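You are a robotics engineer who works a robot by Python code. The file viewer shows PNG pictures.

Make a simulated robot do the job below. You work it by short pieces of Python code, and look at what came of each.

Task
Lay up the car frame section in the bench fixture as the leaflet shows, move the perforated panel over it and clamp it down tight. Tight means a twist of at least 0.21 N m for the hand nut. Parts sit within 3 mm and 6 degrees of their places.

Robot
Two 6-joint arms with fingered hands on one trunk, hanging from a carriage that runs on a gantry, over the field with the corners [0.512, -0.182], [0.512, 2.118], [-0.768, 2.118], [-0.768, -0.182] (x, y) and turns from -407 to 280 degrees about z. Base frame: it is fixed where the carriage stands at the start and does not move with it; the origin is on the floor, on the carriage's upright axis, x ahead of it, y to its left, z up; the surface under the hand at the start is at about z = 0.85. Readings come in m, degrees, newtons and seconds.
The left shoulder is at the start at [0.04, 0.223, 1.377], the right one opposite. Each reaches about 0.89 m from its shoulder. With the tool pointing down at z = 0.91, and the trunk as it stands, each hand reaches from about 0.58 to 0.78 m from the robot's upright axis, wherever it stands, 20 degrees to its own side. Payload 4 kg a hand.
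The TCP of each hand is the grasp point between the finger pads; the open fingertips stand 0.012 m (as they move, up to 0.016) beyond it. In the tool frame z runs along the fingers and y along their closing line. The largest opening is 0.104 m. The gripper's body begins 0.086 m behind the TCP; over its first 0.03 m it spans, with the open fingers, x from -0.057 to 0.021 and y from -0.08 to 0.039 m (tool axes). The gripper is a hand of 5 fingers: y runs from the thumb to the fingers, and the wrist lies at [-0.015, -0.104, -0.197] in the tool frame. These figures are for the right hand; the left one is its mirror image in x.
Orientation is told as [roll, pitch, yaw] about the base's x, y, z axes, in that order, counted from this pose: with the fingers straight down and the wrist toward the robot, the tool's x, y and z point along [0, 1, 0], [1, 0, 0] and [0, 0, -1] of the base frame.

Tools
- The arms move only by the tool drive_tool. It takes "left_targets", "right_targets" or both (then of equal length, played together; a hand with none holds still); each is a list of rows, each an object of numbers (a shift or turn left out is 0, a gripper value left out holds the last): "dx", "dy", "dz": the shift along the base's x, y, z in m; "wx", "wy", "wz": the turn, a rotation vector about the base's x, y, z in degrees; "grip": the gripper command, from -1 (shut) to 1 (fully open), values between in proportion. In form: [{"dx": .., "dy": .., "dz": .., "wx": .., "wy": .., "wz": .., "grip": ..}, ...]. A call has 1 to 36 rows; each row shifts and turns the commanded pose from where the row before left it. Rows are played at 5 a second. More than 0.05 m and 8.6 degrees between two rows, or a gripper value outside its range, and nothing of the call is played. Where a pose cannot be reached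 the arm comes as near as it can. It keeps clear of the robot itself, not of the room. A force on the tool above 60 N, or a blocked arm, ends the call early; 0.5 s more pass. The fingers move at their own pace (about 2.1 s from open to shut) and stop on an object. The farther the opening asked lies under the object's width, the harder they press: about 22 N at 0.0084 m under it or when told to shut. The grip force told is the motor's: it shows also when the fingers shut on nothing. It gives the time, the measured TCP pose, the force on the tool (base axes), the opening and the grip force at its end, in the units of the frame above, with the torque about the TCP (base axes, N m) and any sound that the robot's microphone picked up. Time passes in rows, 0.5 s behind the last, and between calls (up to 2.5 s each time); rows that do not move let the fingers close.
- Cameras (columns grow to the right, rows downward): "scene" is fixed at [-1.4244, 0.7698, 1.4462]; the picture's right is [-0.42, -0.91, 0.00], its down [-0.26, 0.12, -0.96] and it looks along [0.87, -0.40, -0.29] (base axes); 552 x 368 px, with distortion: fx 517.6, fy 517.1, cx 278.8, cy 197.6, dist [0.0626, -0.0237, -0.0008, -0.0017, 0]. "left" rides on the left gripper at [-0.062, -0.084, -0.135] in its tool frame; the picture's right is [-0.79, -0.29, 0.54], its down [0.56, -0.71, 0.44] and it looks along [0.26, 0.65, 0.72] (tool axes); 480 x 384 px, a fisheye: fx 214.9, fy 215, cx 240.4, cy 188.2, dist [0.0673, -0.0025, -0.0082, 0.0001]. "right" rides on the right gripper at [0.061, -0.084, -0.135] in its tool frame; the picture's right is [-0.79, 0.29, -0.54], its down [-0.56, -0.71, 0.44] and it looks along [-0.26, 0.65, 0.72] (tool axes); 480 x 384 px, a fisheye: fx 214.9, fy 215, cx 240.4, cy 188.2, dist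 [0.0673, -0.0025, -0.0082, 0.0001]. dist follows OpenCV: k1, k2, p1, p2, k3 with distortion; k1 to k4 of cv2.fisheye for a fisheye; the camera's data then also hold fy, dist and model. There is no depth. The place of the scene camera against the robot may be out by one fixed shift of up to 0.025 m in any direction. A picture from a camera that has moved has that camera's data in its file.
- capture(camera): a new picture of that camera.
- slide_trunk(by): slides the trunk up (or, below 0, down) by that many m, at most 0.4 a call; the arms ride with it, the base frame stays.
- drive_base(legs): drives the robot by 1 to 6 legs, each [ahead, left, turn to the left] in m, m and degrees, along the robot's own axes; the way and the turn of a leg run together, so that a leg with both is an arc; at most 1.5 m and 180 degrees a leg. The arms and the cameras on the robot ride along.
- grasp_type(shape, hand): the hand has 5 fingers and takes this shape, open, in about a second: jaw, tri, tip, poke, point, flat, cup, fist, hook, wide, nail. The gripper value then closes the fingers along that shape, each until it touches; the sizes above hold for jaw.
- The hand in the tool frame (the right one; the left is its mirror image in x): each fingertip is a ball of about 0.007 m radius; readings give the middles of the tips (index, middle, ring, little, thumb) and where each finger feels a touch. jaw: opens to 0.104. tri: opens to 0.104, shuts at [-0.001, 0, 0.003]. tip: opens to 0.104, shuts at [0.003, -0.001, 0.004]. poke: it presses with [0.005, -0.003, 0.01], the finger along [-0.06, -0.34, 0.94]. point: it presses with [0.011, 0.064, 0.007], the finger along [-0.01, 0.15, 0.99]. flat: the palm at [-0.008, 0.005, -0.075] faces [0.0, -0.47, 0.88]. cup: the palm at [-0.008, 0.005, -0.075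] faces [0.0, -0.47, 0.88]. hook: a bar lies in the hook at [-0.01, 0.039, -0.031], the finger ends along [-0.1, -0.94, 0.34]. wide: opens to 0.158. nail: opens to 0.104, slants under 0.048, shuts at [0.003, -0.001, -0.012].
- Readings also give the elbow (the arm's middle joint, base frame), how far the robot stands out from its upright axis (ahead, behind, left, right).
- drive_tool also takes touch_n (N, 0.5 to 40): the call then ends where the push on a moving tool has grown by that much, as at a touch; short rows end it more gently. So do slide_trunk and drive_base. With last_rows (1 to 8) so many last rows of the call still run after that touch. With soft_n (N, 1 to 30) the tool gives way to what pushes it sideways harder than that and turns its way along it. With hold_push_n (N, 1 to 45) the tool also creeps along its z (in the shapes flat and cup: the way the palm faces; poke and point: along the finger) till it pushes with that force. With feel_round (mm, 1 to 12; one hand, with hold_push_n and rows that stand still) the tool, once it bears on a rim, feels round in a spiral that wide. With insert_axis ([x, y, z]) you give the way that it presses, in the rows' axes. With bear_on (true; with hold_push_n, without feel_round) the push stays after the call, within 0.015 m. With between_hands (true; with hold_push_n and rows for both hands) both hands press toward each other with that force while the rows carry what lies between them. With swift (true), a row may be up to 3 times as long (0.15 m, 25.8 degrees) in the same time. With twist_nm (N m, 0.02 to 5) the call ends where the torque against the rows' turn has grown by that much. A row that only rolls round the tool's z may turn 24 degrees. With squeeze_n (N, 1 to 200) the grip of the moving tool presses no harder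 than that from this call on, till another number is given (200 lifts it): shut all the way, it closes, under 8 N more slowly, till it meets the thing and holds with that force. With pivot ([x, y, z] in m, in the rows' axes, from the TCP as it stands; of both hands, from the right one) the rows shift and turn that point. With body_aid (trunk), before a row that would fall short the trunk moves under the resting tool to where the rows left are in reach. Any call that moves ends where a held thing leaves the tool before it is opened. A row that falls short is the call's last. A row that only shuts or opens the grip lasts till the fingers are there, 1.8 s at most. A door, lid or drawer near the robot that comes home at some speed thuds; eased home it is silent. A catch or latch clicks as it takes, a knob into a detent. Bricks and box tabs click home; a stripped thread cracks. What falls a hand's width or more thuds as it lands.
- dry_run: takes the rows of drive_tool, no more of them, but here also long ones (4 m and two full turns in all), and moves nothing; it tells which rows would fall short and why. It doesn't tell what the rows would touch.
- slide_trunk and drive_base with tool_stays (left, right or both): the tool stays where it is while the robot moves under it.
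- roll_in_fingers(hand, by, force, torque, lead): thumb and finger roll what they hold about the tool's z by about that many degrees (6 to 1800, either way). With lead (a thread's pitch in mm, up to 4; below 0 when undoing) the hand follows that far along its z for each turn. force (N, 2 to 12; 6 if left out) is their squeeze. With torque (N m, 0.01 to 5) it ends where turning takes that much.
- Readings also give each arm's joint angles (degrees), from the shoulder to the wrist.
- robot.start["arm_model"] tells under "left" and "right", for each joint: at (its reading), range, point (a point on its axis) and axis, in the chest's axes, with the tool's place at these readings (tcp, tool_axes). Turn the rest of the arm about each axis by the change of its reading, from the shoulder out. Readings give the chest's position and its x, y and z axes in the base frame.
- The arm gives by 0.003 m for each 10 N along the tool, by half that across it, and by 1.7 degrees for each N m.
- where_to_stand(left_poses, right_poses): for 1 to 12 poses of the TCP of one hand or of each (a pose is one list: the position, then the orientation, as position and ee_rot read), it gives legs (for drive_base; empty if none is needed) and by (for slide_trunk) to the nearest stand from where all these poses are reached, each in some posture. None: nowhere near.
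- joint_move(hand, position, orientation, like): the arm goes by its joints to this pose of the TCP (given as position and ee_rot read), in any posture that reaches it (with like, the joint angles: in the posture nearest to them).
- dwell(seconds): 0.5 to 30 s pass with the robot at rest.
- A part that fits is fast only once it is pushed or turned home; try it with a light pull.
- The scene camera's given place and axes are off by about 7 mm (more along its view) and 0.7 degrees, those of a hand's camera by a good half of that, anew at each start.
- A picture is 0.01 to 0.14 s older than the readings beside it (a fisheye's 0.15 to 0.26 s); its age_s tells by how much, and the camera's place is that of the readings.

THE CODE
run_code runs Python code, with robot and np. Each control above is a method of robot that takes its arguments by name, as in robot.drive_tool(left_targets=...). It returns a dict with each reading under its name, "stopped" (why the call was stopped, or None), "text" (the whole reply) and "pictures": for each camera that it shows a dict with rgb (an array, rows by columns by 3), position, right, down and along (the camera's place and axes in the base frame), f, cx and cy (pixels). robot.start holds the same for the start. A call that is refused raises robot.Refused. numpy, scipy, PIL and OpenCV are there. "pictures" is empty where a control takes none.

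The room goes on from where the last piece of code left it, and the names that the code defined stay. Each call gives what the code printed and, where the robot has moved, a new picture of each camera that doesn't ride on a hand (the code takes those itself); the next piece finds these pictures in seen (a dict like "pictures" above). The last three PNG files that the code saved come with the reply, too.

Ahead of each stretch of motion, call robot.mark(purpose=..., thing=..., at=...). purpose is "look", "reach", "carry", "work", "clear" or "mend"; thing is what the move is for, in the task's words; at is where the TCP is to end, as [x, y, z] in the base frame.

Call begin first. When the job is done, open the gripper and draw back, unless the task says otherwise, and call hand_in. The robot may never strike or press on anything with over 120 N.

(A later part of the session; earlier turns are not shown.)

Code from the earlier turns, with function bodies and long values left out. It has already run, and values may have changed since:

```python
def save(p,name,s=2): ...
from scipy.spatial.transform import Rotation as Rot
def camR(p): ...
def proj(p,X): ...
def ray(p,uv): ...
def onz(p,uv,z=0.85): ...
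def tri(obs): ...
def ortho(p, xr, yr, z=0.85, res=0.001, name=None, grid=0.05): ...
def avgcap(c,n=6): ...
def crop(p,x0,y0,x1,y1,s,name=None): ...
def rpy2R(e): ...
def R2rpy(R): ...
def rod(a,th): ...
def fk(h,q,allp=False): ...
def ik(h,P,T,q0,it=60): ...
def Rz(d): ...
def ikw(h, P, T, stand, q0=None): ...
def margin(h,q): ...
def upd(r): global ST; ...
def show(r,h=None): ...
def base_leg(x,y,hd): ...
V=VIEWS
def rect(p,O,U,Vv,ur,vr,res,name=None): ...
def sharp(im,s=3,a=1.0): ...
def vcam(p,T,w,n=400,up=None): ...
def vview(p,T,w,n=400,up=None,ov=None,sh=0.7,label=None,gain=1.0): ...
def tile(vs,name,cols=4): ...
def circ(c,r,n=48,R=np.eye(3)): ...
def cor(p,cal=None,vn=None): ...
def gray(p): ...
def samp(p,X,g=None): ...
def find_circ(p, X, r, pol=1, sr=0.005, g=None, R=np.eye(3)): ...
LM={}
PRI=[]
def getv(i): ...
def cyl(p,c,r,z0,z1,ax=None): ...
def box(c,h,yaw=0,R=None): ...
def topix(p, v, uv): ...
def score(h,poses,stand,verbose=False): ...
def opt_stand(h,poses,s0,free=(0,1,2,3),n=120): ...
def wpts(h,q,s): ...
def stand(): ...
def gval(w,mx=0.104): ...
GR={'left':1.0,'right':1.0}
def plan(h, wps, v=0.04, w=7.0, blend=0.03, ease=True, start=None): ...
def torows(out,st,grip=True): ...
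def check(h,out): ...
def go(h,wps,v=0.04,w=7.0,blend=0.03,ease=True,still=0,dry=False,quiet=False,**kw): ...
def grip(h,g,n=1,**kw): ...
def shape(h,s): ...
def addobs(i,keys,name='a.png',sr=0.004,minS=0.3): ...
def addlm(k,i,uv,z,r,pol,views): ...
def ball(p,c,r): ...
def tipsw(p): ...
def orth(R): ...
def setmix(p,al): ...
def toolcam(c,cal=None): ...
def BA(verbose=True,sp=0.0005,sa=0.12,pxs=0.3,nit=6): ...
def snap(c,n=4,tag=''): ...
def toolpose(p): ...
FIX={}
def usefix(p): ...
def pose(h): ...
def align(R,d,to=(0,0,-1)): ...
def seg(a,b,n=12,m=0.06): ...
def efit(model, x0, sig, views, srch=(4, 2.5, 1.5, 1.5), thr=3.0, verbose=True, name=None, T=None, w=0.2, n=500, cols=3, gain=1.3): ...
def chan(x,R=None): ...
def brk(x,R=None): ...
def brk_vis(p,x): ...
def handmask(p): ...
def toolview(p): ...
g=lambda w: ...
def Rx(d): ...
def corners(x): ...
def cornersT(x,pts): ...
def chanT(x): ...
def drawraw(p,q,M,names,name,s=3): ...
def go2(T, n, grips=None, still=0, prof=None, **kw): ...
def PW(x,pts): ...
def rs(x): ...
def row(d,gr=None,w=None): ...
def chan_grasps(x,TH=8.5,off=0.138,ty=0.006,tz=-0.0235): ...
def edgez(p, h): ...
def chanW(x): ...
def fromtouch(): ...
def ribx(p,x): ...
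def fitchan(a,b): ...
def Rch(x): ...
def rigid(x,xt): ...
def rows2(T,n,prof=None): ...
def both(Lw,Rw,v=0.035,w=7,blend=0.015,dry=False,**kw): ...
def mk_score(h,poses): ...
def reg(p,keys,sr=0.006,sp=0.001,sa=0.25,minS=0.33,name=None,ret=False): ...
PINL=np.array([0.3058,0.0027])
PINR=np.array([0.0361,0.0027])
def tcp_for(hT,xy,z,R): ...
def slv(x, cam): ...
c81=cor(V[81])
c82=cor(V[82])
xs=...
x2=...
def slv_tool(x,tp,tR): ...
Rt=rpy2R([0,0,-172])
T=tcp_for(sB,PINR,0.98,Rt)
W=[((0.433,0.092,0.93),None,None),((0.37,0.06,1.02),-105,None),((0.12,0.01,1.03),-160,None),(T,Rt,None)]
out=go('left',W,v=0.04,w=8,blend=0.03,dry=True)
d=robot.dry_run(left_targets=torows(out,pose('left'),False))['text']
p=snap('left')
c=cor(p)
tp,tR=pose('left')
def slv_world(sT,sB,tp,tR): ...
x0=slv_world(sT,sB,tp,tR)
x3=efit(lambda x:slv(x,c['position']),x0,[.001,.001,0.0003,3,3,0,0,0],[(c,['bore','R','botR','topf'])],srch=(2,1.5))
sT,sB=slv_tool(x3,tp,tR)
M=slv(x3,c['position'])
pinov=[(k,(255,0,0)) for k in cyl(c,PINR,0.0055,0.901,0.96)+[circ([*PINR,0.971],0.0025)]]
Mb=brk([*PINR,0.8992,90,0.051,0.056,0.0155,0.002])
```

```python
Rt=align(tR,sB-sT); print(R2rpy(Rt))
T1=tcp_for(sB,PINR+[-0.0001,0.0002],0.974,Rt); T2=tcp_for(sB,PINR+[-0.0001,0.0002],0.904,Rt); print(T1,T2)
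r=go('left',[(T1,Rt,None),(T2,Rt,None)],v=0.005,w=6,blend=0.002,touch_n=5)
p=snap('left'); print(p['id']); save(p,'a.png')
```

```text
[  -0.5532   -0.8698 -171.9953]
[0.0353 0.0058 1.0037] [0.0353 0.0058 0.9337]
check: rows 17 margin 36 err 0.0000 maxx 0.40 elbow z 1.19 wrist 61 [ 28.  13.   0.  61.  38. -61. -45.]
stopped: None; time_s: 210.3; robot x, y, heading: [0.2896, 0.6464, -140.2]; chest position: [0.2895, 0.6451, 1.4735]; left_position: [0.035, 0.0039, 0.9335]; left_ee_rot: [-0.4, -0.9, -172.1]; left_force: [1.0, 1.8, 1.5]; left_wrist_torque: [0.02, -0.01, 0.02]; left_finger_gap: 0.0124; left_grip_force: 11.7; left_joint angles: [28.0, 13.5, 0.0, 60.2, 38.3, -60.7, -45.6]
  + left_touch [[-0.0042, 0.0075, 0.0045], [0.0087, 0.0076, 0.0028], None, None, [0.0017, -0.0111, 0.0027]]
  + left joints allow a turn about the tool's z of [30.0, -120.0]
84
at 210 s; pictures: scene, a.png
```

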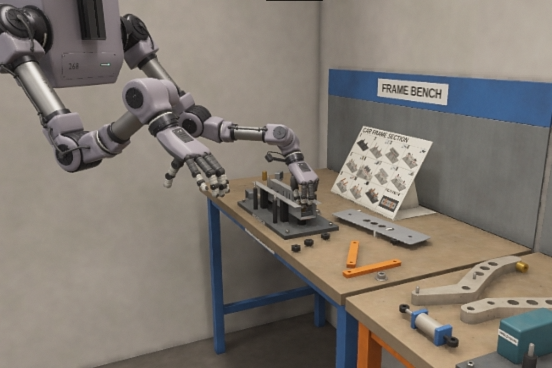

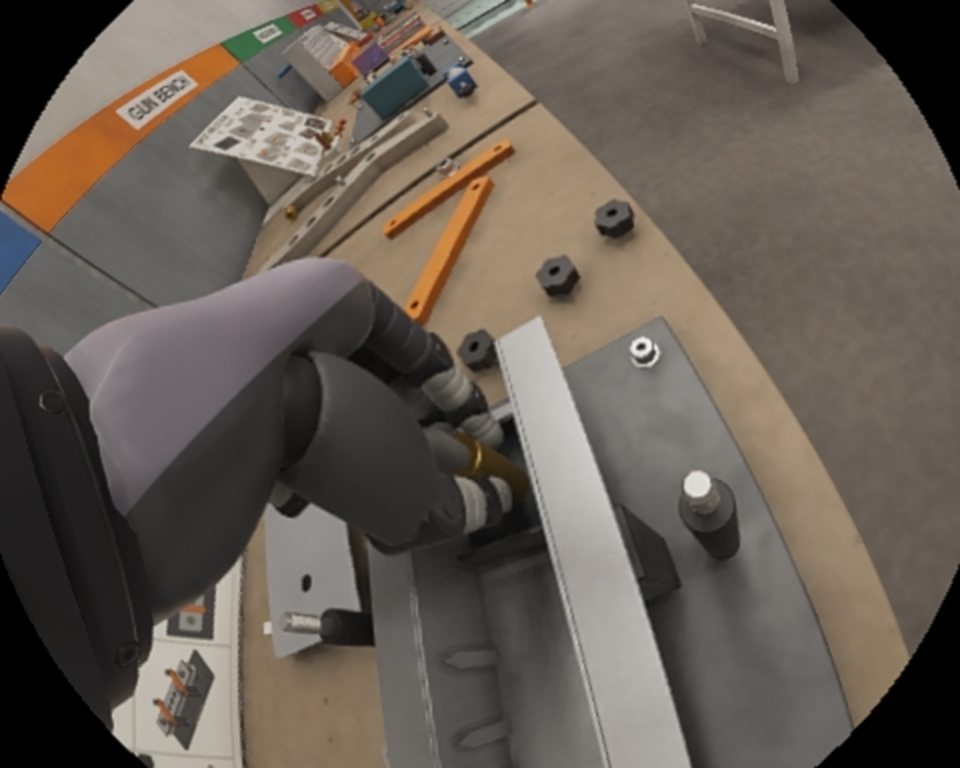

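```python
def blk(x,R=None):
    # cx,cy,z0,yaw(long side),L,T,H,ch
    cx,cy,z0,yaw,L,T_,H,ch=x[:8]; R=Rz(yaw) if R is None else R; c0=np.array([cx,cy,z0]); P=lambda a,b,h:c0+R@np.array([a,b,h]); M={}
    for s,sn in((1,'p'),(-1,'m')):
        M['top'+sn]=seg(P(-L/2+ch,s*T_/2,H),P(L/2-ch,s*T_/2,H),10,0.08); M['bot'+sn]=seg(P(-L/2+ch,s*T_/2,0),P(L/2-ch,s*T_/2,0),10,0.08)
        M['te'+sn]=seg(P(s*(L/2-ch),-T_/2,H),P(s*(L/2-ch),T_/2,H),6,0.15); M['ce'+sn]=seg(P(s*L/2,-T_/2,H-ch),P(s*L/2,T_/2,H-ch),6,0.15); M['be'+sn]=seg(P(s*L/2,-T_/2,ch),P(s*L/2,T_/2,ch),6,0.15)
        for e,en in((1,'p'),(-1,'m')): M['v'+en+sn]=seg(P(e*L/2,s*T_/2,ch),P(e*L/2,s*T_/2,H-ch),8,0.1)
    return M
def blk_vis(p,x,R=None):
    R=Rz(x[3]) if R is None else R
    c_=R.T@(p['position']-np.array(x[:3])); n=[]
    for s,sn in((1,'p'),(-1,'m')):
        if s*c_[1]>x[5]/2+0.02: n+=['bot'+sn]
        else: n+=['top'+sn]
        if s*c_[0]>x[4]/2+0.03: n+=['ce'+sn] if False else []
        elif s*c_[0]<-0.06: n+=['te'+sn]
    for s,sn in((1,'p'),(-1,'m')):
        for e,en in((1,'p'),(-1,'m')):
            a=s*c_[1]>x[5]/2+0.004; b=e*c_[0]>x[4]/2+0.004
            if a!=b: n+=['v'+en+sn]
    return n
B0={1:[0.420,0.034,0.8503,-2,0.05,0.021,0.04,0.003],2:[0.665,0.075,0.8503,9,0.05,0.021,0.04,0.003],3:[0.67,-0.2,0.8503,-43,0.05,0.021,0.04,0.003]}
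BV={1:[70,73,74,75],2:[77,78,81,82],3:[77,78]}
ts=[]
for k in B0:
    for i in BV[k]:
        c=cor(V[i]); M=blk(B0[k]); ts.append(vview(c,np.array(B0[k][:3])+[0,0,0.02],0.1,380,ov=list(M.values()),gain=1.4))
tile(ts,'a.png',4)
```

```text
at 210 s; pictures: a.png
```

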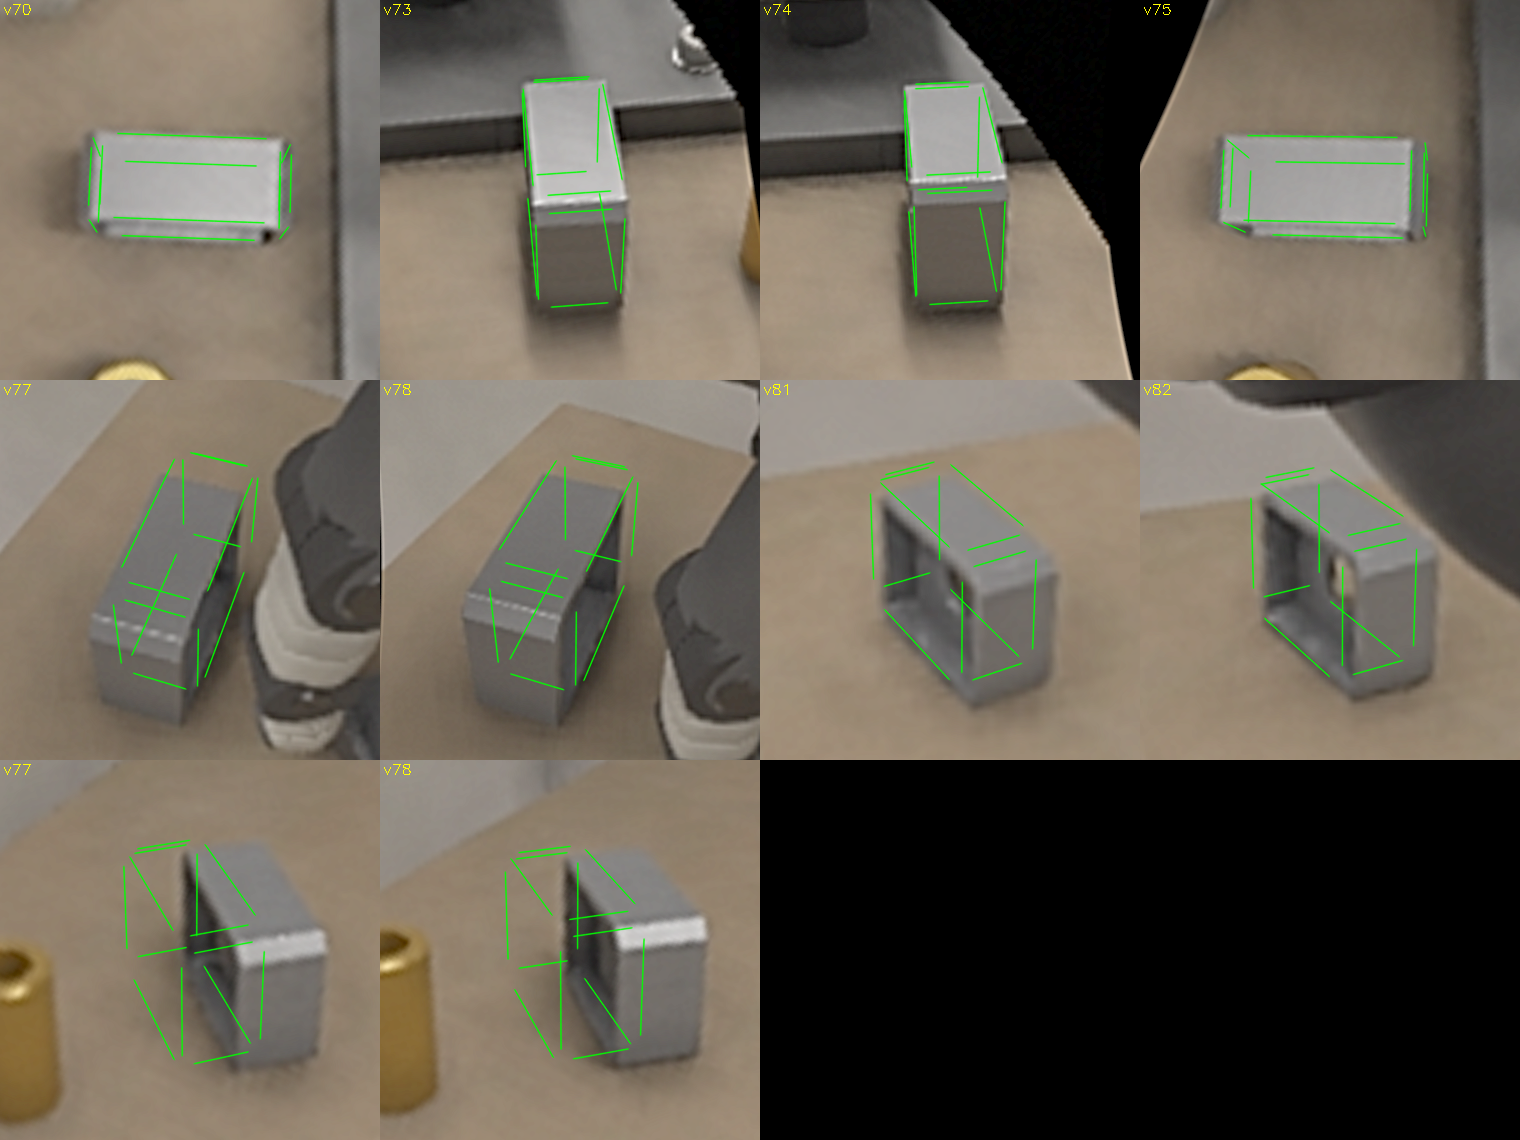

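```python
BK={}
BK[1]=efit(blk,[0.421,0.034,0.8503,-2,0.052,0.022,0.04,0.003],[.002,.002,0,3,.002,.001,.002,.001],[(cor(V[70]),['topp','topm','botp','tep','tem','cem']),(cor(V[73]),['topp','topm','tep','cep','tem','vpp','vpm']),(cor(V[74]),['topp','topm','tep','cep','tem','vpp','vpm']),(cor(V[75]),['topp','topm','botp','tep','tem','cem'])],srch=(2.5,1.5,1.5),name='a.png',w=0.1,n=380,cols=4)
d=list(BK[1][4:])
BK[2]=efit(blk,[0.652,0.076,0.8503,9]+d,[.003,.003,0,4,0,0,0,0],[(cor(V[77]),['topp','topm','botm','tep','tem','cem','vmp','vpm']),(cor(V[78]),['topp','topm','botm','tep','tem','cem','vmp','vpm']),(cor(V[81]),['topp','topm','botp','tep','vpp','vmm','vmp']),(cor(V[82]),['topp','topm','botp','tep','vpp','vmm','vmp'])],srch=(4,2.5,1.5,1.5),name='b.png',w=0.1,n=380,cols=4)
BK[3]=efit(blk,[0.654,-0.203,0.8503,-80]+d,[.003,.005,0,8,0,0,0,0],[(cor(V[77]),['topp','topm','botp','tep','tem','cem','vmm','vpp']),(cor(V[78]),['topp','topm','botp','tep','tem','cem','vmm','vpp'])],srch=(1,),name='c.png',w=0.1,n=380,cols=4)
```

```text
fit [ 0.4212  0.0342  0.8503 -3.0322  0.053   0.0217  0.0392  0.0034] n 182 med px 0.10
fit [0.6552 0.0748 0.8503 9.2092 0.053  0.0217 0.0392 0.0034] n 243 med px 0.21
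fit [  0.6544  -0.2038   0.8503 -79.8393   0.053    0.0217   0.0392   0.0034] n 30 med px 0.21
at 210 s; pictures: a.png, b.png, c.png
```

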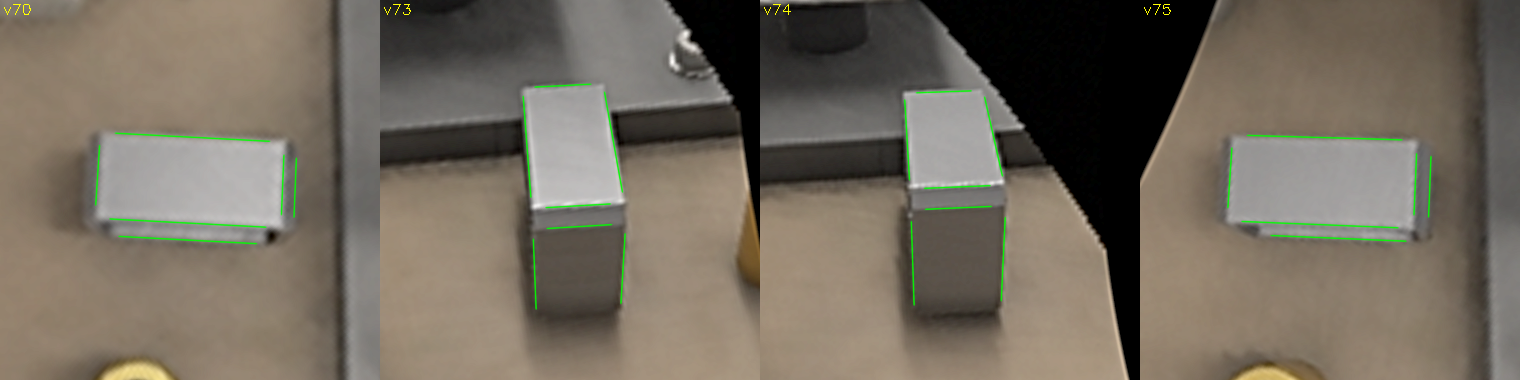

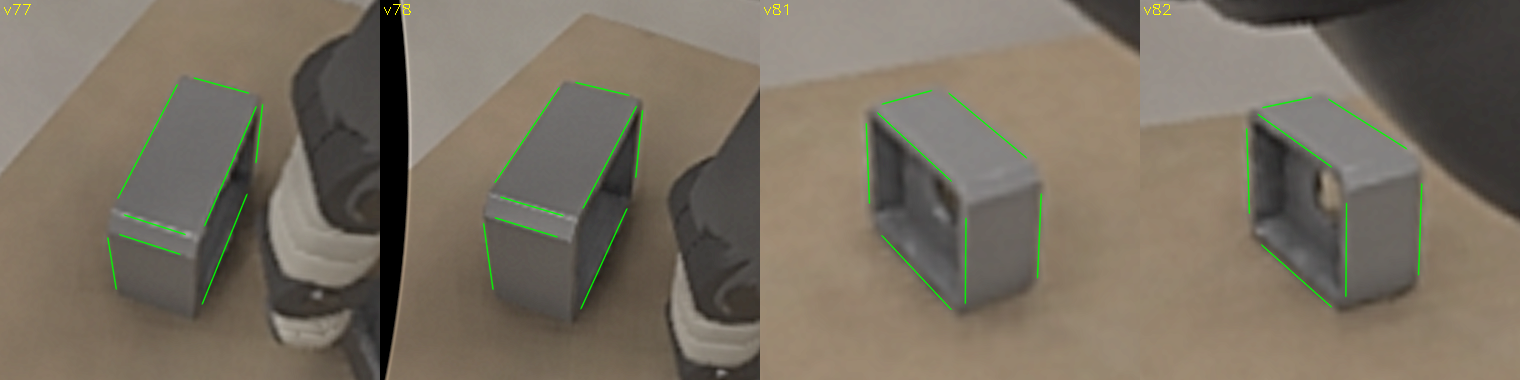

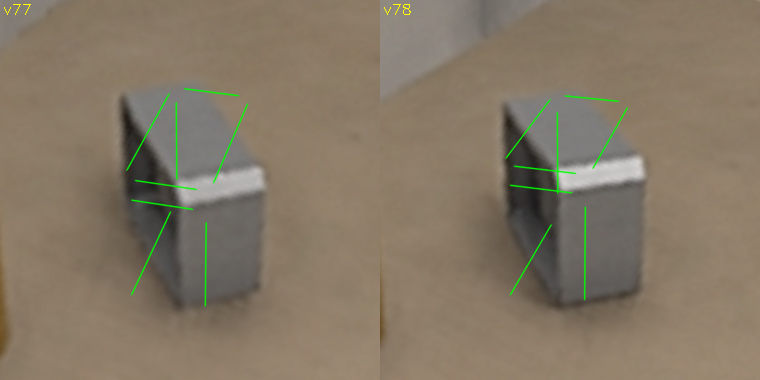

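```python
BK[3]=efit(blk,[0.652,-0.203,0.8503,-45]+d,[.003,.005,0,8,0,0,0,0],[(cor(V[77]),['topp','topm','botp','tep','tem','cem','vmm','vpp']),(cor(V[78]),['topp','topm','botp','tep','tem','cem','vmm','vpp'])],srch=(3,2,1.5),name='c.png',w=0.1,n=380,cols=4)
print(LM['slvA'])
PA=[(0.690,-0.148,0.882,-105),(0.690,-0.148,0.93,-105),(0.3058,0.0027,0.933,-172),(0.3058,0.0027,1.01,-172)]
PK=[(0.655,0.075,0.88,-81),(0.655,0.075,0.93,-81),(0.652,-0.203,0.88,-135),(0.652,-0.203,0.93,-135),(0.421,0.034,0.88,-93),(0.221,0.003,0.93,-180),(0.221,0.003,1.01,-180),(0.121,0.003,0.93,-180),(0.121,0.003,1.01,-180)]
s=opt_stand('left',PA+PK[2:4]+PK[5:7],(0.36,0.56,-120,1.4735),free=(0,1,2))
mk_score('left',PK)(s,True)
```

```text
fit [  0.6559  -0.2057   0.8503 -46.9033   0.053    0.0217   0.0392   0.0034] n 128 med px 0.20
[ 0.6901 -0.1485  0.8903]
Traceback (most recent call last):
  File "code15", line 19, in opt_stand
    r=minimize(g,np.zeros(len(fr)),method='Nelder-Mead',options=dict(maxfev=n,initial_simplex=np.vstack([np.zeros(len(fr)),np.eye(len(fr))])))
  File "code15", line 18, in g
    s=s0.copy(); s[fr]+=u*sc[fr]; return f(s)+0.05*np.sum(u**2)+1000*max(0,s[0]-0.5)
                                         ~^^^
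  File "code90", line 7, in f
    q,e=ikw(h,[x,y,z],rpy2R([0,0,yw]) if np.ndim(yw)==0 else rpy2R(yw),s,cache.get(j))
                      ~~~~~^^^^^^^^^^
  File "code3", line 5, in rpy2R
    def rpy2R(e): return Rot.from_euler('xyz',e,degrees=True).as_matrix()@B0
                         ~~~~~~~~~~~~~~~~~~~~~~~~~~~~~~~~~~~~~~~~~~~~~~~~^~~
ValueError: matmul: Input operand 1 does not have enough dimensions (has 0, gufunc core with signature (n?,k),(k,m?)->(n?,m?) requires 1)
at 210 s; pictures: c.png
```

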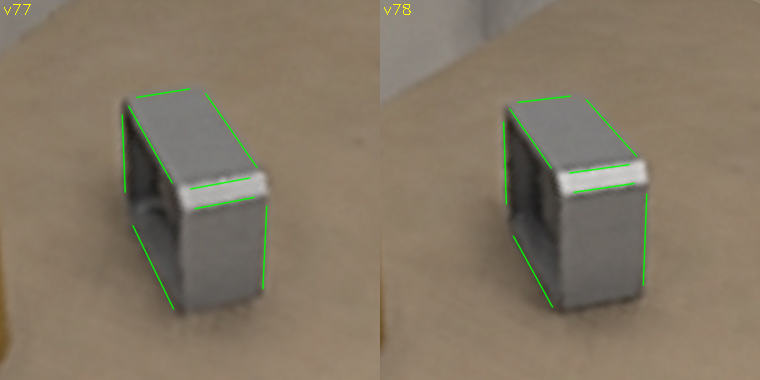

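```python
B0=np.array([[0,1,0],[1,0,0],[0,0,-1.]]).T
import types,dis
used=set()
def gl(code):
    for ins in dis.get_instructions(code):
        if ins.opname=='LOAD_GLOBAL': used.add(ins.argval)
    for k in code.co_consts:
        if isinstance(k,types.CodeType): gl(k)
for n,f in list(globals().items()):
    if isinstance(f,types.FunctionType) and f.__code__.co_filename.startswith('code'): gl(f.__code__)
for f in PRI: gl(f.__code__)
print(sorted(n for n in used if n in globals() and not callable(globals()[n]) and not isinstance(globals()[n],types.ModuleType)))
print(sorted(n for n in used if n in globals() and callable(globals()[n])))
print(R2rpy(rpy2R([1,2,-100])))
s=opt_stand('left',PA+PK[2:4]+PK[5:7],(0.36,0.56,-120,1.4735),free=(0,1,2))
mk_score('left',PK)(s,True)
```

```text
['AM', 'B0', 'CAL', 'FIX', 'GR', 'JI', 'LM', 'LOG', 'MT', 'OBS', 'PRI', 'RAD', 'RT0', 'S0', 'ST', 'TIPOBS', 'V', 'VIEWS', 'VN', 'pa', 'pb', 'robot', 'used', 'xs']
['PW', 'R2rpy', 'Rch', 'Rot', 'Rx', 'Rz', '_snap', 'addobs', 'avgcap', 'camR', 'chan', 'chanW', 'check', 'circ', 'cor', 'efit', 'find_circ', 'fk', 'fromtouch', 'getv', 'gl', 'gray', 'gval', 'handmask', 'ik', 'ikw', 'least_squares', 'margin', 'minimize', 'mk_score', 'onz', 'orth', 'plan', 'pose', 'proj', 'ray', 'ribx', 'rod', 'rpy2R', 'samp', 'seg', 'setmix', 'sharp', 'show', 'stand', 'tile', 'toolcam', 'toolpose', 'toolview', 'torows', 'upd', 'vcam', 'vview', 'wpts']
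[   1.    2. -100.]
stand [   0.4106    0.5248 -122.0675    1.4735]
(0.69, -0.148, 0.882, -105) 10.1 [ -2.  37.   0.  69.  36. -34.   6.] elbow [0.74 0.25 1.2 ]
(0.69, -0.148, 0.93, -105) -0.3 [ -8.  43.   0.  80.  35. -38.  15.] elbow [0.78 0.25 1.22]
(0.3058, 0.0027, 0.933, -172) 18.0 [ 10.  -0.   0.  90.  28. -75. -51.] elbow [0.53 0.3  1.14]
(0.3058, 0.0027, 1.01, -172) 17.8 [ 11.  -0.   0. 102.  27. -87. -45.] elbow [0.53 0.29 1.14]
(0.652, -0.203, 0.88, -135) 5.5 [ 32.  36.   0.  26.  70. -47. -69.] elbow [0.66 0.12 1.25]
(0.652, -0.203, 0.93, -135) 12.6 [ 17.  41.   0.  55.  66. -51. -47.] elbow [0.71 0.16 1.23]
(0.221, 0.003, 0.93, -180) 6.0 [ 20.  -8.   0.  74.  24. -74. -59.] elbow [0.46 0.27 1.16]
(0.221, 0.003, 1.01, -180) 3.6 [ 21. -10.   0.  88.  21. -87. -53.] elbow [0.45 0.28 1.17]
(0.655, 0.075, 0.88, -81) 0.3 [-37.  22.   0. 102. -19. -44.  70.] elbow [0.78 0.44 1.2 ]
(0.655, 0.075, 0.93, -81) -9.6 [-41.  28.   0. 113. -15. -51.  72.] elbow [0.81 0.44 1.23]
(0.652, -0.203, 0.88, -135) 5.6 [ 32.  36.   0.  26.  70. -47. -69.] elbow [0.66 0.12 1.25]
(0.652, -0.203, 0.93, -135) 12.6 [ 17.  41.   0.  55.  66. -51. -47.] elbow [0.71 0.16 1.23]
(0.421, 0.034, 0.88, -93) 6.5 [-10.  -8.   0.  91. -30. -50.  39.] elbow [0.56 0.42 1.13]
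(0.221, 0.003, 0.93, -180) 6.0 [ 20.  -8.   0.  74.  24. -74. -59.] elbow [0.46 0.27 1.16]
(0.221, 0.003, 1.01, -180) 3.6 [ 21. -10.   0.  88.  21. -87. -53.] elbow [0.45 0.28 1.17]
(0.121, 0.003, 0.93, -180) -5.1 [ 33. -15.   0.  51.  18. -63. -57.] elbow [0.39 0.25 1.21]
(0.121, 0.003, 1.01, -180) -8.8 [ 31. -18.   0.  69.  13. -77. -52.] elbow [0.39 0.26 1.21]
at 210 s; pictures: none, as the robot has not moved
```

```python
sF=opt_stand('left',[(0.690,-0.148,0.882,-78),(0.690,-0.148,0.94,-78)],(0.36,0.5,-105,1.4735),free=(0,1,2))
sF3=opt_stand('left',[(0.656,-0.206,0.88,-137),(0.656,-0.206,0.94,-137)],(0.36,0.45,-110,1.4735),free=(0,1,2))
sP=opt_stand('left',PA[2:]+[(0.421,0.034,0.88,-93),(0.421,0.034,0.93,-93)]+PK[5:7],(0.33,0.6,-125,1.4735),free=(0,1,2))
mk_score('left',PK)(sP,True)
```

```text
stand [   0.3587    0.4992 -105.2707    1.4735]
(0.69, -0.148, 0.882, -78) 26.5 [ 16.  19.   0.  58.   3. -41.  26.] elbow [0.64 0.26 1.17]
(0.69, -0.148, 0.94, -78) 26.5 [ 13.  22.   0.  72.   5. -52.  27.] elbow [0.66 0.27 1.17]
stand [   0.361     0.4489 -110.1561    1.4735]
(0.656, -0.206, 0.88, -137) 10.7 [ 24.  31.   0.  46.  63. -54. -63.] elbow [0.67 0.14 1.21]
(0.656, -0.206, 0.94, -137) 10.7 [ 16.  35.   0.  66.  61. -59. -49.] elbow [0.7  0.17 1.21]
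stand [   0.4147    0.6503 -135.778     1.4735]
(0.3058, 0.0027, 0.933, -172) 41.2 [ 15.  24.   0.  75.  49. -65. -48.] elbow [0.56 0.28 1.18]
(0.3058, 0.0027, 1.01, -172) 36.7 [ 14.  28.   0.  89.  50. -73. -38.] elbow [0.58 0.27 1.19]
(0.421, 0.034, 0.88, -93) 38.3 [ -6.  15.   0.  83. -14. -52.  54.] elbow [0.61 0.4  1.14]
(0.421, 0.034, 0.93, -93) 40.9 [ -7.  18.   0.  94. -11. -61.  52.] elbow [0.62 0.39 1.14]
(0.221, 0.003, 0.93, -180) 37.8 [ 30.  15.   0.  58.  44. -67. -59.] elbow [0.47 0.27 1.2 ]
(0.221, 0.003, 1.01, -180) 37.1 [ 27.  17.   0.  75.  43. -78. -49.] elbow [0.48 0.27 1.2 ]
(0.655, 0.075, 0.88, -81) -5.8 [-39.  40.   0.  90. -10. -40.  92.] elbow [0.8  0.4  1.25]
(0.655, 0.075, 0.93, -81) -15.8 [-49.  52.   0. 101.  -8. -45. 103.] elbow [0.83 0.37 1.31]
(0.652, -0.203, 0.88, -135) -89.1 [ 19.  45.   0.  35.  87. -55. -61.] elbow [0.64 0.21 1.25]
(0.652, -0.203, 0.93, -135) -76.9 [ 41.  47.   0.   9.  79. -59. -76.] elbow [0.59 0.16 1.32]
(0.421, 0.034, 0.88, -93) 38.3 [ -6.  15.   0.  83. -14. -52.  54.] elbow [0.61 0.4  1.14]
(0.221, 0.003, 0.93, -180) 37.8 [ 30.  15.   0.  58.  44. -67. -59.] elbow [0.47 0.27 1.2 ]
(0.221, 0.003, 1.01, -180) 37.1 [ 27.  17.   0.  75.  43. -78. -49.] elbow [0.48 0.27 1.2 ]
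(0.121, 0.003, 0.93, -180) -42.7 [ 55.   6.   0.  14.  41. -50. -70.] elbow [0.35 0.23 1.3 ]
(0.121, 0.003, 1.01, -180) 28.1 [ 42.   7.   0.  54.  33. -71. -52.] elbow [0.39 0.26 1.24]
at 210 s; pictures: none, as the robot has not moved
```

```python
robot.mark(purpose="clear", thing="first sleeve", at=[0.036,0.003,1.02])
FIX.pop('left',None)
r=upd(robot.drive_tool(left_targets=[dict(grip=gval(0.036))])); GR['left']=gval(0.036); show(r,'left')
p0,R0=pose('left')
r=go('left',[((p0[0],p0[1],1.0),None,None),((p0[0]+0.02,p0[1]+0.012,1.03),-160,gval(0.04))],v=0.04,blend=0.01)
robot.mark(purpose="reach", thing="second sleeve", at=[0.690,-0.148,0.882])
r=upd(robot.drive_base(legs=[base_leg(0.359,0.499,-105)])); show(r)
r=go('left',[((0.67,-0.145,0.965),-85,None),((0.689,-0.148,0.925),-78,None)],v=0.04,w=8,still=1)
p=snap('left'); print(p['id']); save(p,'a.png')
reg(p,['slvA','sp1','sp2','sp7','sp3','sp4','sp5'],name='b.png'); usefix(p)
```

```text
stopped: None; time_s: 211.9; robot x, y, heading: [0.2896, 0.6464, -140.2]; chest position: [0.2895, 0.645, 1.4735]; left_position: [0.0352, 0.0036, 0.9332]; left_ee_rot: [-0.4, -0.9, -172.1]; left_force: [-0.2, 0.0, -0.7]; left_wrist_torque: [0.02, 0.05, 0.02]; left_finger_gap: 0.0366; left_grip_force: 0.0; left_joint angles: [28.0, 13.5, 0.0, 60.2, 38.3, -60.6, -45.7]
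  + left_mean force [0.12, 0.62, 0.51]
  + right_mean force [0.0, 0.04, -0.14]
  + left joints allow a turn about the tool's z of [30.0, -120.0]
check: rows 5 margin 37 err 0.0000 maxx 0.40 elbow z 1.17 wrist 63 [ 20.  15.   0.  88.  27. -73. -20.]
stopped: None; time_s: 213.4; robot x, y, heading: [0.2896, 0.6464, -140.2]; chest position: [0.2895, 0.645, 1.4735]; left_position: [0.0553, 0.0171, 1.0298]; left_ee_rot: [-0.2, -0.3, -160.0]; left_force: [-0.7, 0.3, -0.7]; left_wrist_torque: [0.02, -0.03, 0.01]; left_finger_gap: 0.04; left_grip_force: 0.0; left_joint angles: [19.8, 15.0, 0.0, 88.3, 27.6, -73.1, -20.0]
  + left joints allow a turn about the tool's z of [80.0, -150.0]
stopped: None; time_s: 215.7; robot x, y, heading: [0.3538, 0.4958, -105.5]; chest position: [0.3586, 0.4952, 1.4744]; left_position: [0.5233, -0.1554, 1.03]; left_ee_rot: [-0.3, -0.2, -125.3]; left_force: [-0.8, 0.6, -0.7]; left_wrist_torque: [0.01, 0.02, 0.03]; left_finger_gap: 0.04; left_grip_force: 0.0; left_joint angles: [19.9, 15.0, 0.0, 88.2, 27.7, -73.2, -20.0]; right_position: [-0.0661, -0.0148, 1.1389]; right_ee_rot: [-0.1, 0.3, -105.7]; right_force: [-0.2, 0.6, -0.4]; right_wrist_torque: [0.02, 0.0, -0.01]; right_finger_gap: 0.1286; right_grip_force: 0.1; right_joint angles: [28.4, 0.3, 0.0, 96.3, 0.2, -88.0, 0.0]
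check: rows 8 margin 39 err 0.0000 maxx 0.69 elbow z 1.17 wrist 50 [ 12.  21.   0.  70.   5. -50.  27.]
stopped: None; time_s: 218.4; robot x, y, heading: [0.3539, 0.4955, -105.5]; chest position: [0.3586, 0.495, 1.4744]; left_position: [0.6893, -0.1479, 0.9255]; left_ee_rot: [0.0, -0.3, -78.1]; left_force: [-1.3, 0.7, -0.1]; left_wrist_torque: [0.0, -0.01, -0.01]; left_finger_gap: 0.04; left_grip_force: 0.0; left_joint angles: [11.6, 21.4, 0.0, 71.2, 4.8, -49.8, 27.4]
  + left joints allow a turn about the tool's z of [80.0, -90.0]
85
reg 85 [ 1.11  0.74  0.62  0.    0.01 -0.22] {'slvA': 0.1, 'sp7': 0.1}
true pose [ 0.6894 -0.1463  0.9257] [  0.0431  -0.2502 -78.2937] read [0.6893, -0.1479, 0.9255] [0.0, -0.3, -78.1]
at 218 s; pictures: scene, a.png, b.png
```

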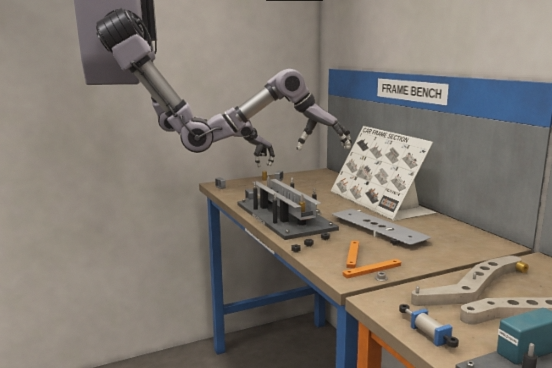

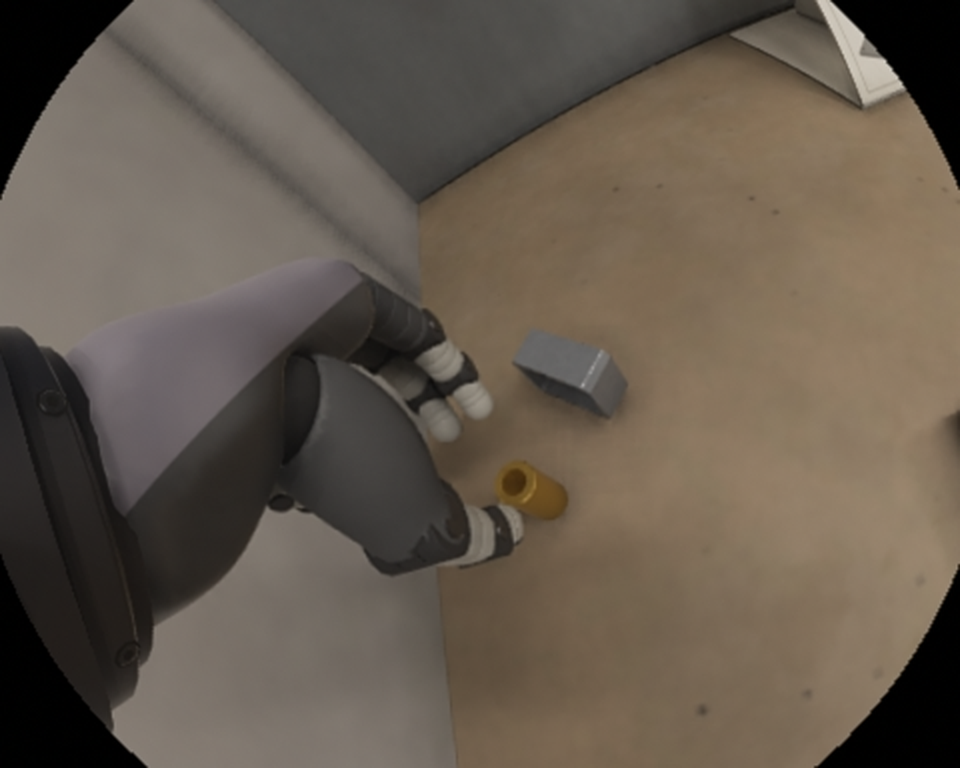

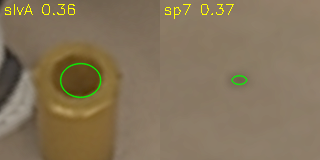

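```python
c=cor(p)
xa=efit(lambda x:slv(x,c['position']),[0.690,-0.1485,0.8903,0,0,*xs[5:]],[.002,.002,0,0,0,0,0,0],[(c,['bore','L','R','bot','topf'])],srch=(2,1.5))
BK[3]=efit(blk,BK[3],[.003,.003,0,4,0,0,0,0],[(c,blk_vis(c,BK[3]))],srch=(2.5,1.5),name='b.png',w=0.1,n=500)
Rg=rpy2R([0,0,-77]); T=tcp_for([0.0015,-0.0005,0],xa[:2],0.882,Rg); print(T)
r=go('left',[(T,Rg,gval(0.038))],v=0.025)
r=grip('left',-1,n=3,squeeze_n=12)
p=snap('left'); print(p['id']); save(p,'a.png')
tv=toolview(p); tv.pop('mask')
```

```text
fit [ 0.6916 -0.1487  0.8903  0.      0.      0.0109  0.0063  0.0396] n 75 med px 0.08
fit [  0.6566  -0.2058   0.8503 -47.4844   0.053    0.0217   0.0392   0.0034] n 42 med px 0.09
[ 0.6902 -0.1495  0.882 ]
check: rows 3 margin 42 err 0.0000 maxx 0.69 elbow z 1.17 wrist 41 [ 15.  19.   0.  59.   2. -41.  28.]
stopped: None; time_s: 219.5; robot x, y, heading: [0.3539, 0.4955, -105.5]; chest position: [0.3586, 0.495, 1.4744]; left_position: [0.6885, -0.1504, 0.8834]; left_ee_rot: [0.0, 0.0, -76.9]; left_force: [0.0, -0.6, -0.1]; left_wrist_torque: [-0.03, 0.01, 0.0]; left_finger_gap: 0.04; left_grip_force: 0.1; left_joint angles: [15.1, 18.9, 0.0, 59.0, 1.9, -41.4, 28.0]
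  + left joints allow a turn about the tool's z of [60.0, -70.0]
stopped: None; time_s: 221.6; robot x, y, heading: [0.3539, 0.4955, -105.5]; chest position: [0.3586, 0.495, 1.4744]; left_position: [0.6887, -0.1503, 0.8835]; left_ee_rot: [0.0, 0.0, -76.9]; left_force: [0.2, -0.1, 0.0]; left_wrist_torque: [-0.03, 0.01, -0.03]; left_finger_gap: 0.0136; left_grip_force: 7.7; left_joint angles: [15.1, 18.9, 0.0, 59.0, 1.8, -41.4, 28.0]
  + left_mean force [0.06, -0.11, -0.14]
  + left_touch [[-0.0039, 0.0072, 0.0032], [0.0078, 0.0092, 0.004], None, None, [0.0003, -0.0113, 0.0031]]
  + right_mean force [-0.14, 0.05, -0.07]
  + left joints allow a turn about the tool's z of [60.0, -70.0]
tips [[-0.0052, 0.011, 0.0048], [0.0104, 0.0141, 0.0039], [0.0263, -0.0068, -0.0595], [0.0421, -0.0089, -0.0661], [-0.0004, -0.0158, 0.0036]]
86
at 222 s; pictures: scene, b.png, a.png
```

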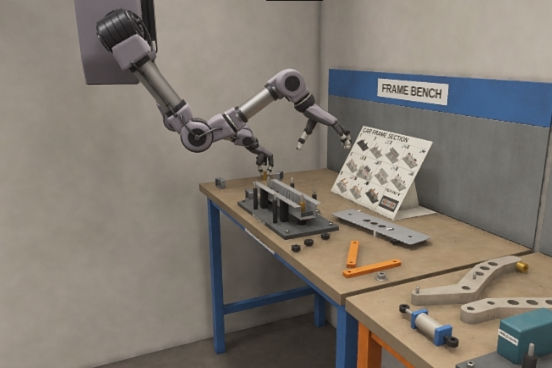

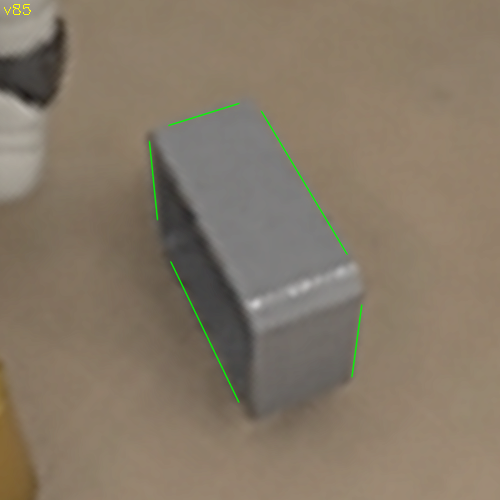

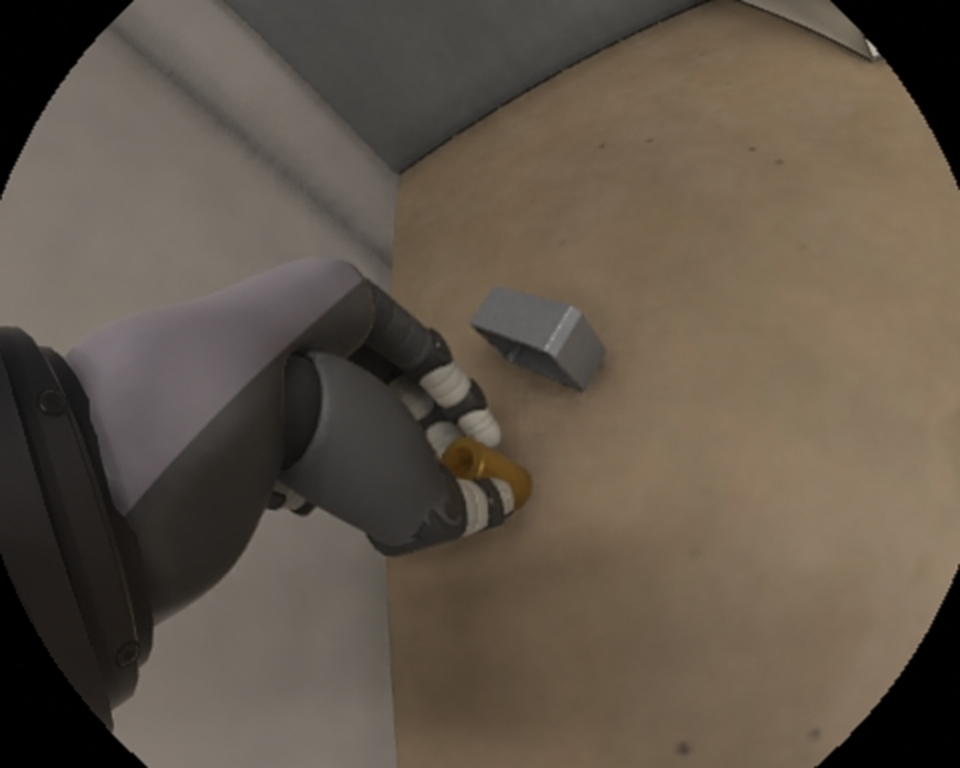

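```python
def premap(P,yaw,sn):
    s=stand(); b=Rz(-sn[2])[:2,:2]@(np.array(P[:2])-sn[:2]); q=np.array(s[:2])+Rz(s[2])[:2,:2]@b
    return np.array([q[0],q[1],P[2]]),yaw-sn[2]+s[2]
FIX.pop('left',None)
sT,sB=np.array([0.0025,-0.0003,-0.007]),np.array([0.0028,-0.0006,0.0328])
Rt=rpy2R([0,0,-172]); T=tcp_for(sB,PINL,0.98,Rt); print(T)
robot.mark(purpose="carry", thing="second sleeve", at=[float(T[0]),float(T[1]),0.936])
Pm,ym=premap(T+[0.008,0,0.018],-170,sP); print(Pm,ym)
p0,R0=pose('left')
r=go('left',[((p0[0],p0[1]+0.002,0.94),None,None),(Pm,ym,None)],v=0.04,w=8,blend=0.03)
r=upd(robot.drive_base(legs=[base_leg(*sP[:3])])); show(r,'left')
r=go('left',[(T,Rt,None)],v=0.02,w=6,still=1)
p=snap('left'); print(p['id']); save(p,'a.png')
reg(p,['scrFL','scrNL','stNL','stNR','sp3','sp4','sp5','nut3','nut2']); usefix(p)
```

```text
[0.3048 0.0054 1.0128]
[ 0.5951 -0.1135  1.0308] -139.77864245572792
check: rows 11 margin 41 err 0.0000 maxx 0.71 elbow z 1.17 wrist 45 [ 12.  31.   0.  94.  51. -74. -32.]
stopped: None; time_s: 224.2; robot x, y, heading: [0.3539, 0.4956, -105.5]; chest position: [0.3586, 0.4951, 1.4744]; left_position: [0.5951, -0.1126, 1.0298]; left_ee_rot: [0.3, 0.0, -139.5]; left_force: [-0.2, -0.3, -0.1]; left_wrist_torque: [-0.02, 0.0, -0.01]; left_finger_gap: 0.0125; left_grip_force: 11.8; left_joint angles: [11.9, 30.5, 0.0, 94.0, 50.1, -73.6, -32.1]
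  + left_touch [[-0.0028, 0.0073, 0.0027], [0.0087, 0.0089, 0.0041], None, None, [0.0, -0.0101, 0.0028]]
  + left joints allow a turn about the tool's z of [100.0, -170.0]
stopped: None; time_s: 226.3; robot x, y, heading: [0.4205, 0.653, -135.9]; chest position: [0.4209, 0.6518, 1.4726]; left_position: [0.3169, 0.0058, 1.0291]; left_ee_rot: [0.2, 0.0, -169.7]; left_force: [0.0, -0.6, -0.9]; left_wrist_torque: [0.01, -0.02, 0.02]; left_finger_gap: 0.013; left_grip_force: 12.1; left_joint angles: [12.1, 30.5, 0.0, 93.8, 50.2, -73.6, -32.1]
  + left_touch [[-0.0028, 0.0058, 0.0029], [0.0099, 0.0093, 0.0041], None, None, [0.0012, -0.0096, 0.0023]]
check: rows 3 margin 41 err 0.0000 maxx 0.60 elbow z 1.19 wrist 74 [ 15.  28.   0.  89.  49. -74. -37.]
stopped: None; time_s: 227.7; robot x, y, heading: [0.4207, 0.6533, -136.0]; chest position: [0.4211, 0.652, 1.4726]; left_position: [0.3031, 0.0072, 1.0139]; left_ee_rot: [0.0, 0.0, -171.9]; left_force: [0.0, 0.3, -0.3]; left_wrist_torque: [-0.01, -0.01, -0.02]; left_finger_gap: 0.0129; left_grip_force: 12.1; left_joint angles: [14.3, 27.5, 0.0, 89.4, 49.2, -73.6, -36.7]
  + left_touch [[-0.0029, 0.006, 0.0032], [0.0102, 0.0089, 0.0036], None, None, [0.0012, -0.0094, 0.0029]]
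  + left joints allow a turn about the tool's z of [80.0, -200.0]
87
reg 87 [ 0.15 -0.26  0.43 -0.13  0.    0.03] {'scrFL': 0.1, 'scrNL': 0.1, 'stNL': 0.2, 'stNR': 0.6, 'sp3': 0.2, 'sp4': 0.1, 'sp5': 0.2, 'nut3': 0.3, 'nut2': 0.1}
true pose [0.3033 0.0067 1.013 ] [   0.2295    0.0175 -171.8502] read [0.3031, 0.0072, 1.0139] [0.0, 0.0, -171.9]
at 228 s; pictures: scene, a.png
```

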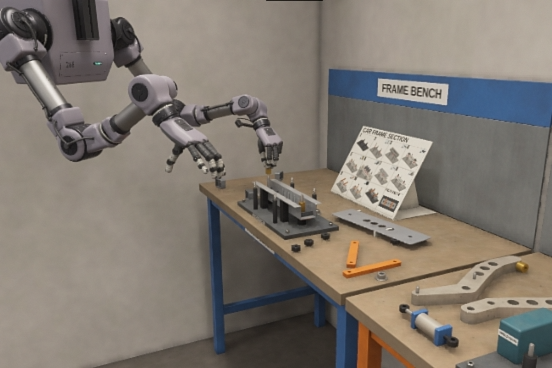

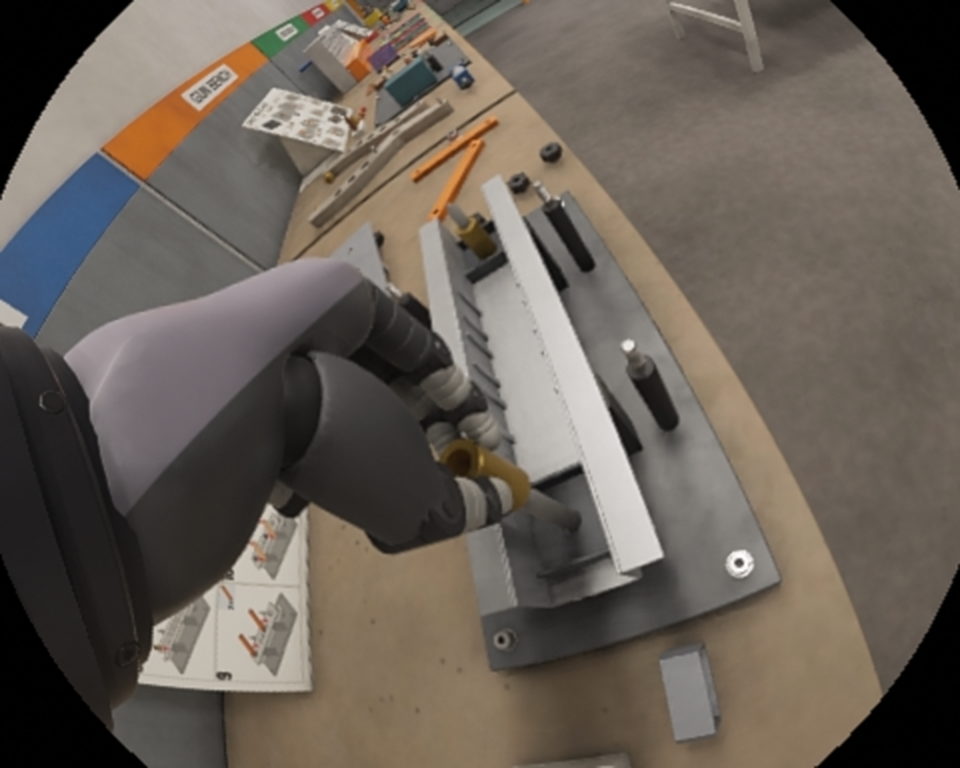

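```python
c=cor(p); tp,tR=pose('left')
x0=slv_world(sT,sB,tp,tR); print(np.round(x0,4))
x3=efit(lambda x:slv(x,c['position']),x0,[.001,.001,0.0005,3,3,0,0,0],[(c,['bore','R','botR','topf'])],srch=(2,1.5))
sT,sB=slv_tool(x3,tp,tR); print(sT,sB,'bottom',tp+tR@sB)
M=slv(x3,c['position']); pinov=[(k,(255,0,0)) for k in cyl(c,PINL,0.0058,0.901,0.96)+[circ([*PINL,0.971],0.0025)]]
Mb=brk([*PINL,0.8992,90,0.051,0.056,0.0155,0.002])
tile([vview(c,tp+tR@sB,0.08,600,ov=list(M.values())+pinov,gain=1.6),vview(c,(*PINL,0.905),0.11,600,ov=list(Mb.values()),gain=2),vview(c,(*PINR,0.925),0.11,600,ov=cyl(c,PINR,0.011,0.9012,0.941),gain=1.5)],'a.png',3)
```

```text
[ 0.304   0.0043  1.0201 -0.591  -0.5386  0.0109  0.0063  0.0396]
fit [ 0.304   0.0036  1.02   -1.3218 -0.274   0.0109  0.0063  0.0396] n 48 med px 0.31
[ 0.0032 -0.0002 -0.0069] [ 0.0039 -0.0002  0.0327] bottom [0.3042 0.0027 0.9803]
at 228 s; pictures: a.png
```

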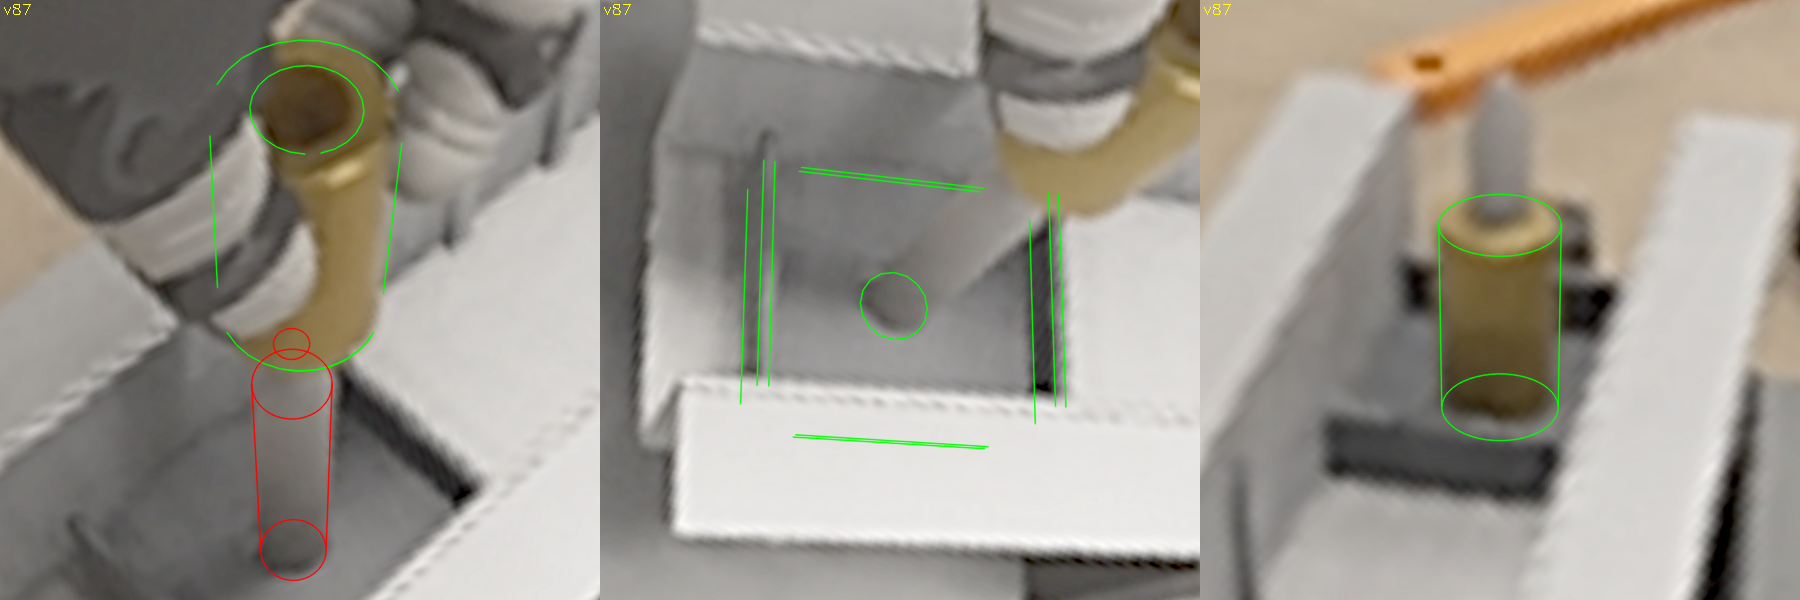

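```python
x4=efit(lambda x:slv(x,c['position']),x3,[.001,.001,0.003,3,3,0,0.0005,0],[(c,['bore','R','botR','topf'])],srch=(2.5,1.5,1.5))
print(slv_tool(x4,tp,tR), tp+tR@slv_tool(x4,tp,tR)[1])
ts=[]
for i in (82,83,86,87):
    tv=toolview(V[i]); ts.append(vview(tv,(0.003,0,0.012),0.06,450,up=np.array([0,0,-1.]),gain=1.6,ov=[circ((0.003,0,-0.008),0.0063),circ((0.003,0,0.032),0.011)]))
M=slv(x4,c['position'])
tile(ts+[vview(c,tp+tR@[0.003,0,0.012],0.06,450,ov=list(M.values()),gain=1.6)],'a.png',3)
```

```text
fit [0.3046 0.0028 1.0206 0.0101 0.1652 0.0109 0.0062 0.0396] n 53 med px 0.21
(array([ 0.004 , -0.0007, -0.0075]), array([ 0.0038, -0.0006,  0.0321])) [0.3045 0.0028 0.9809]
at 228 s; pictures: a.png
```

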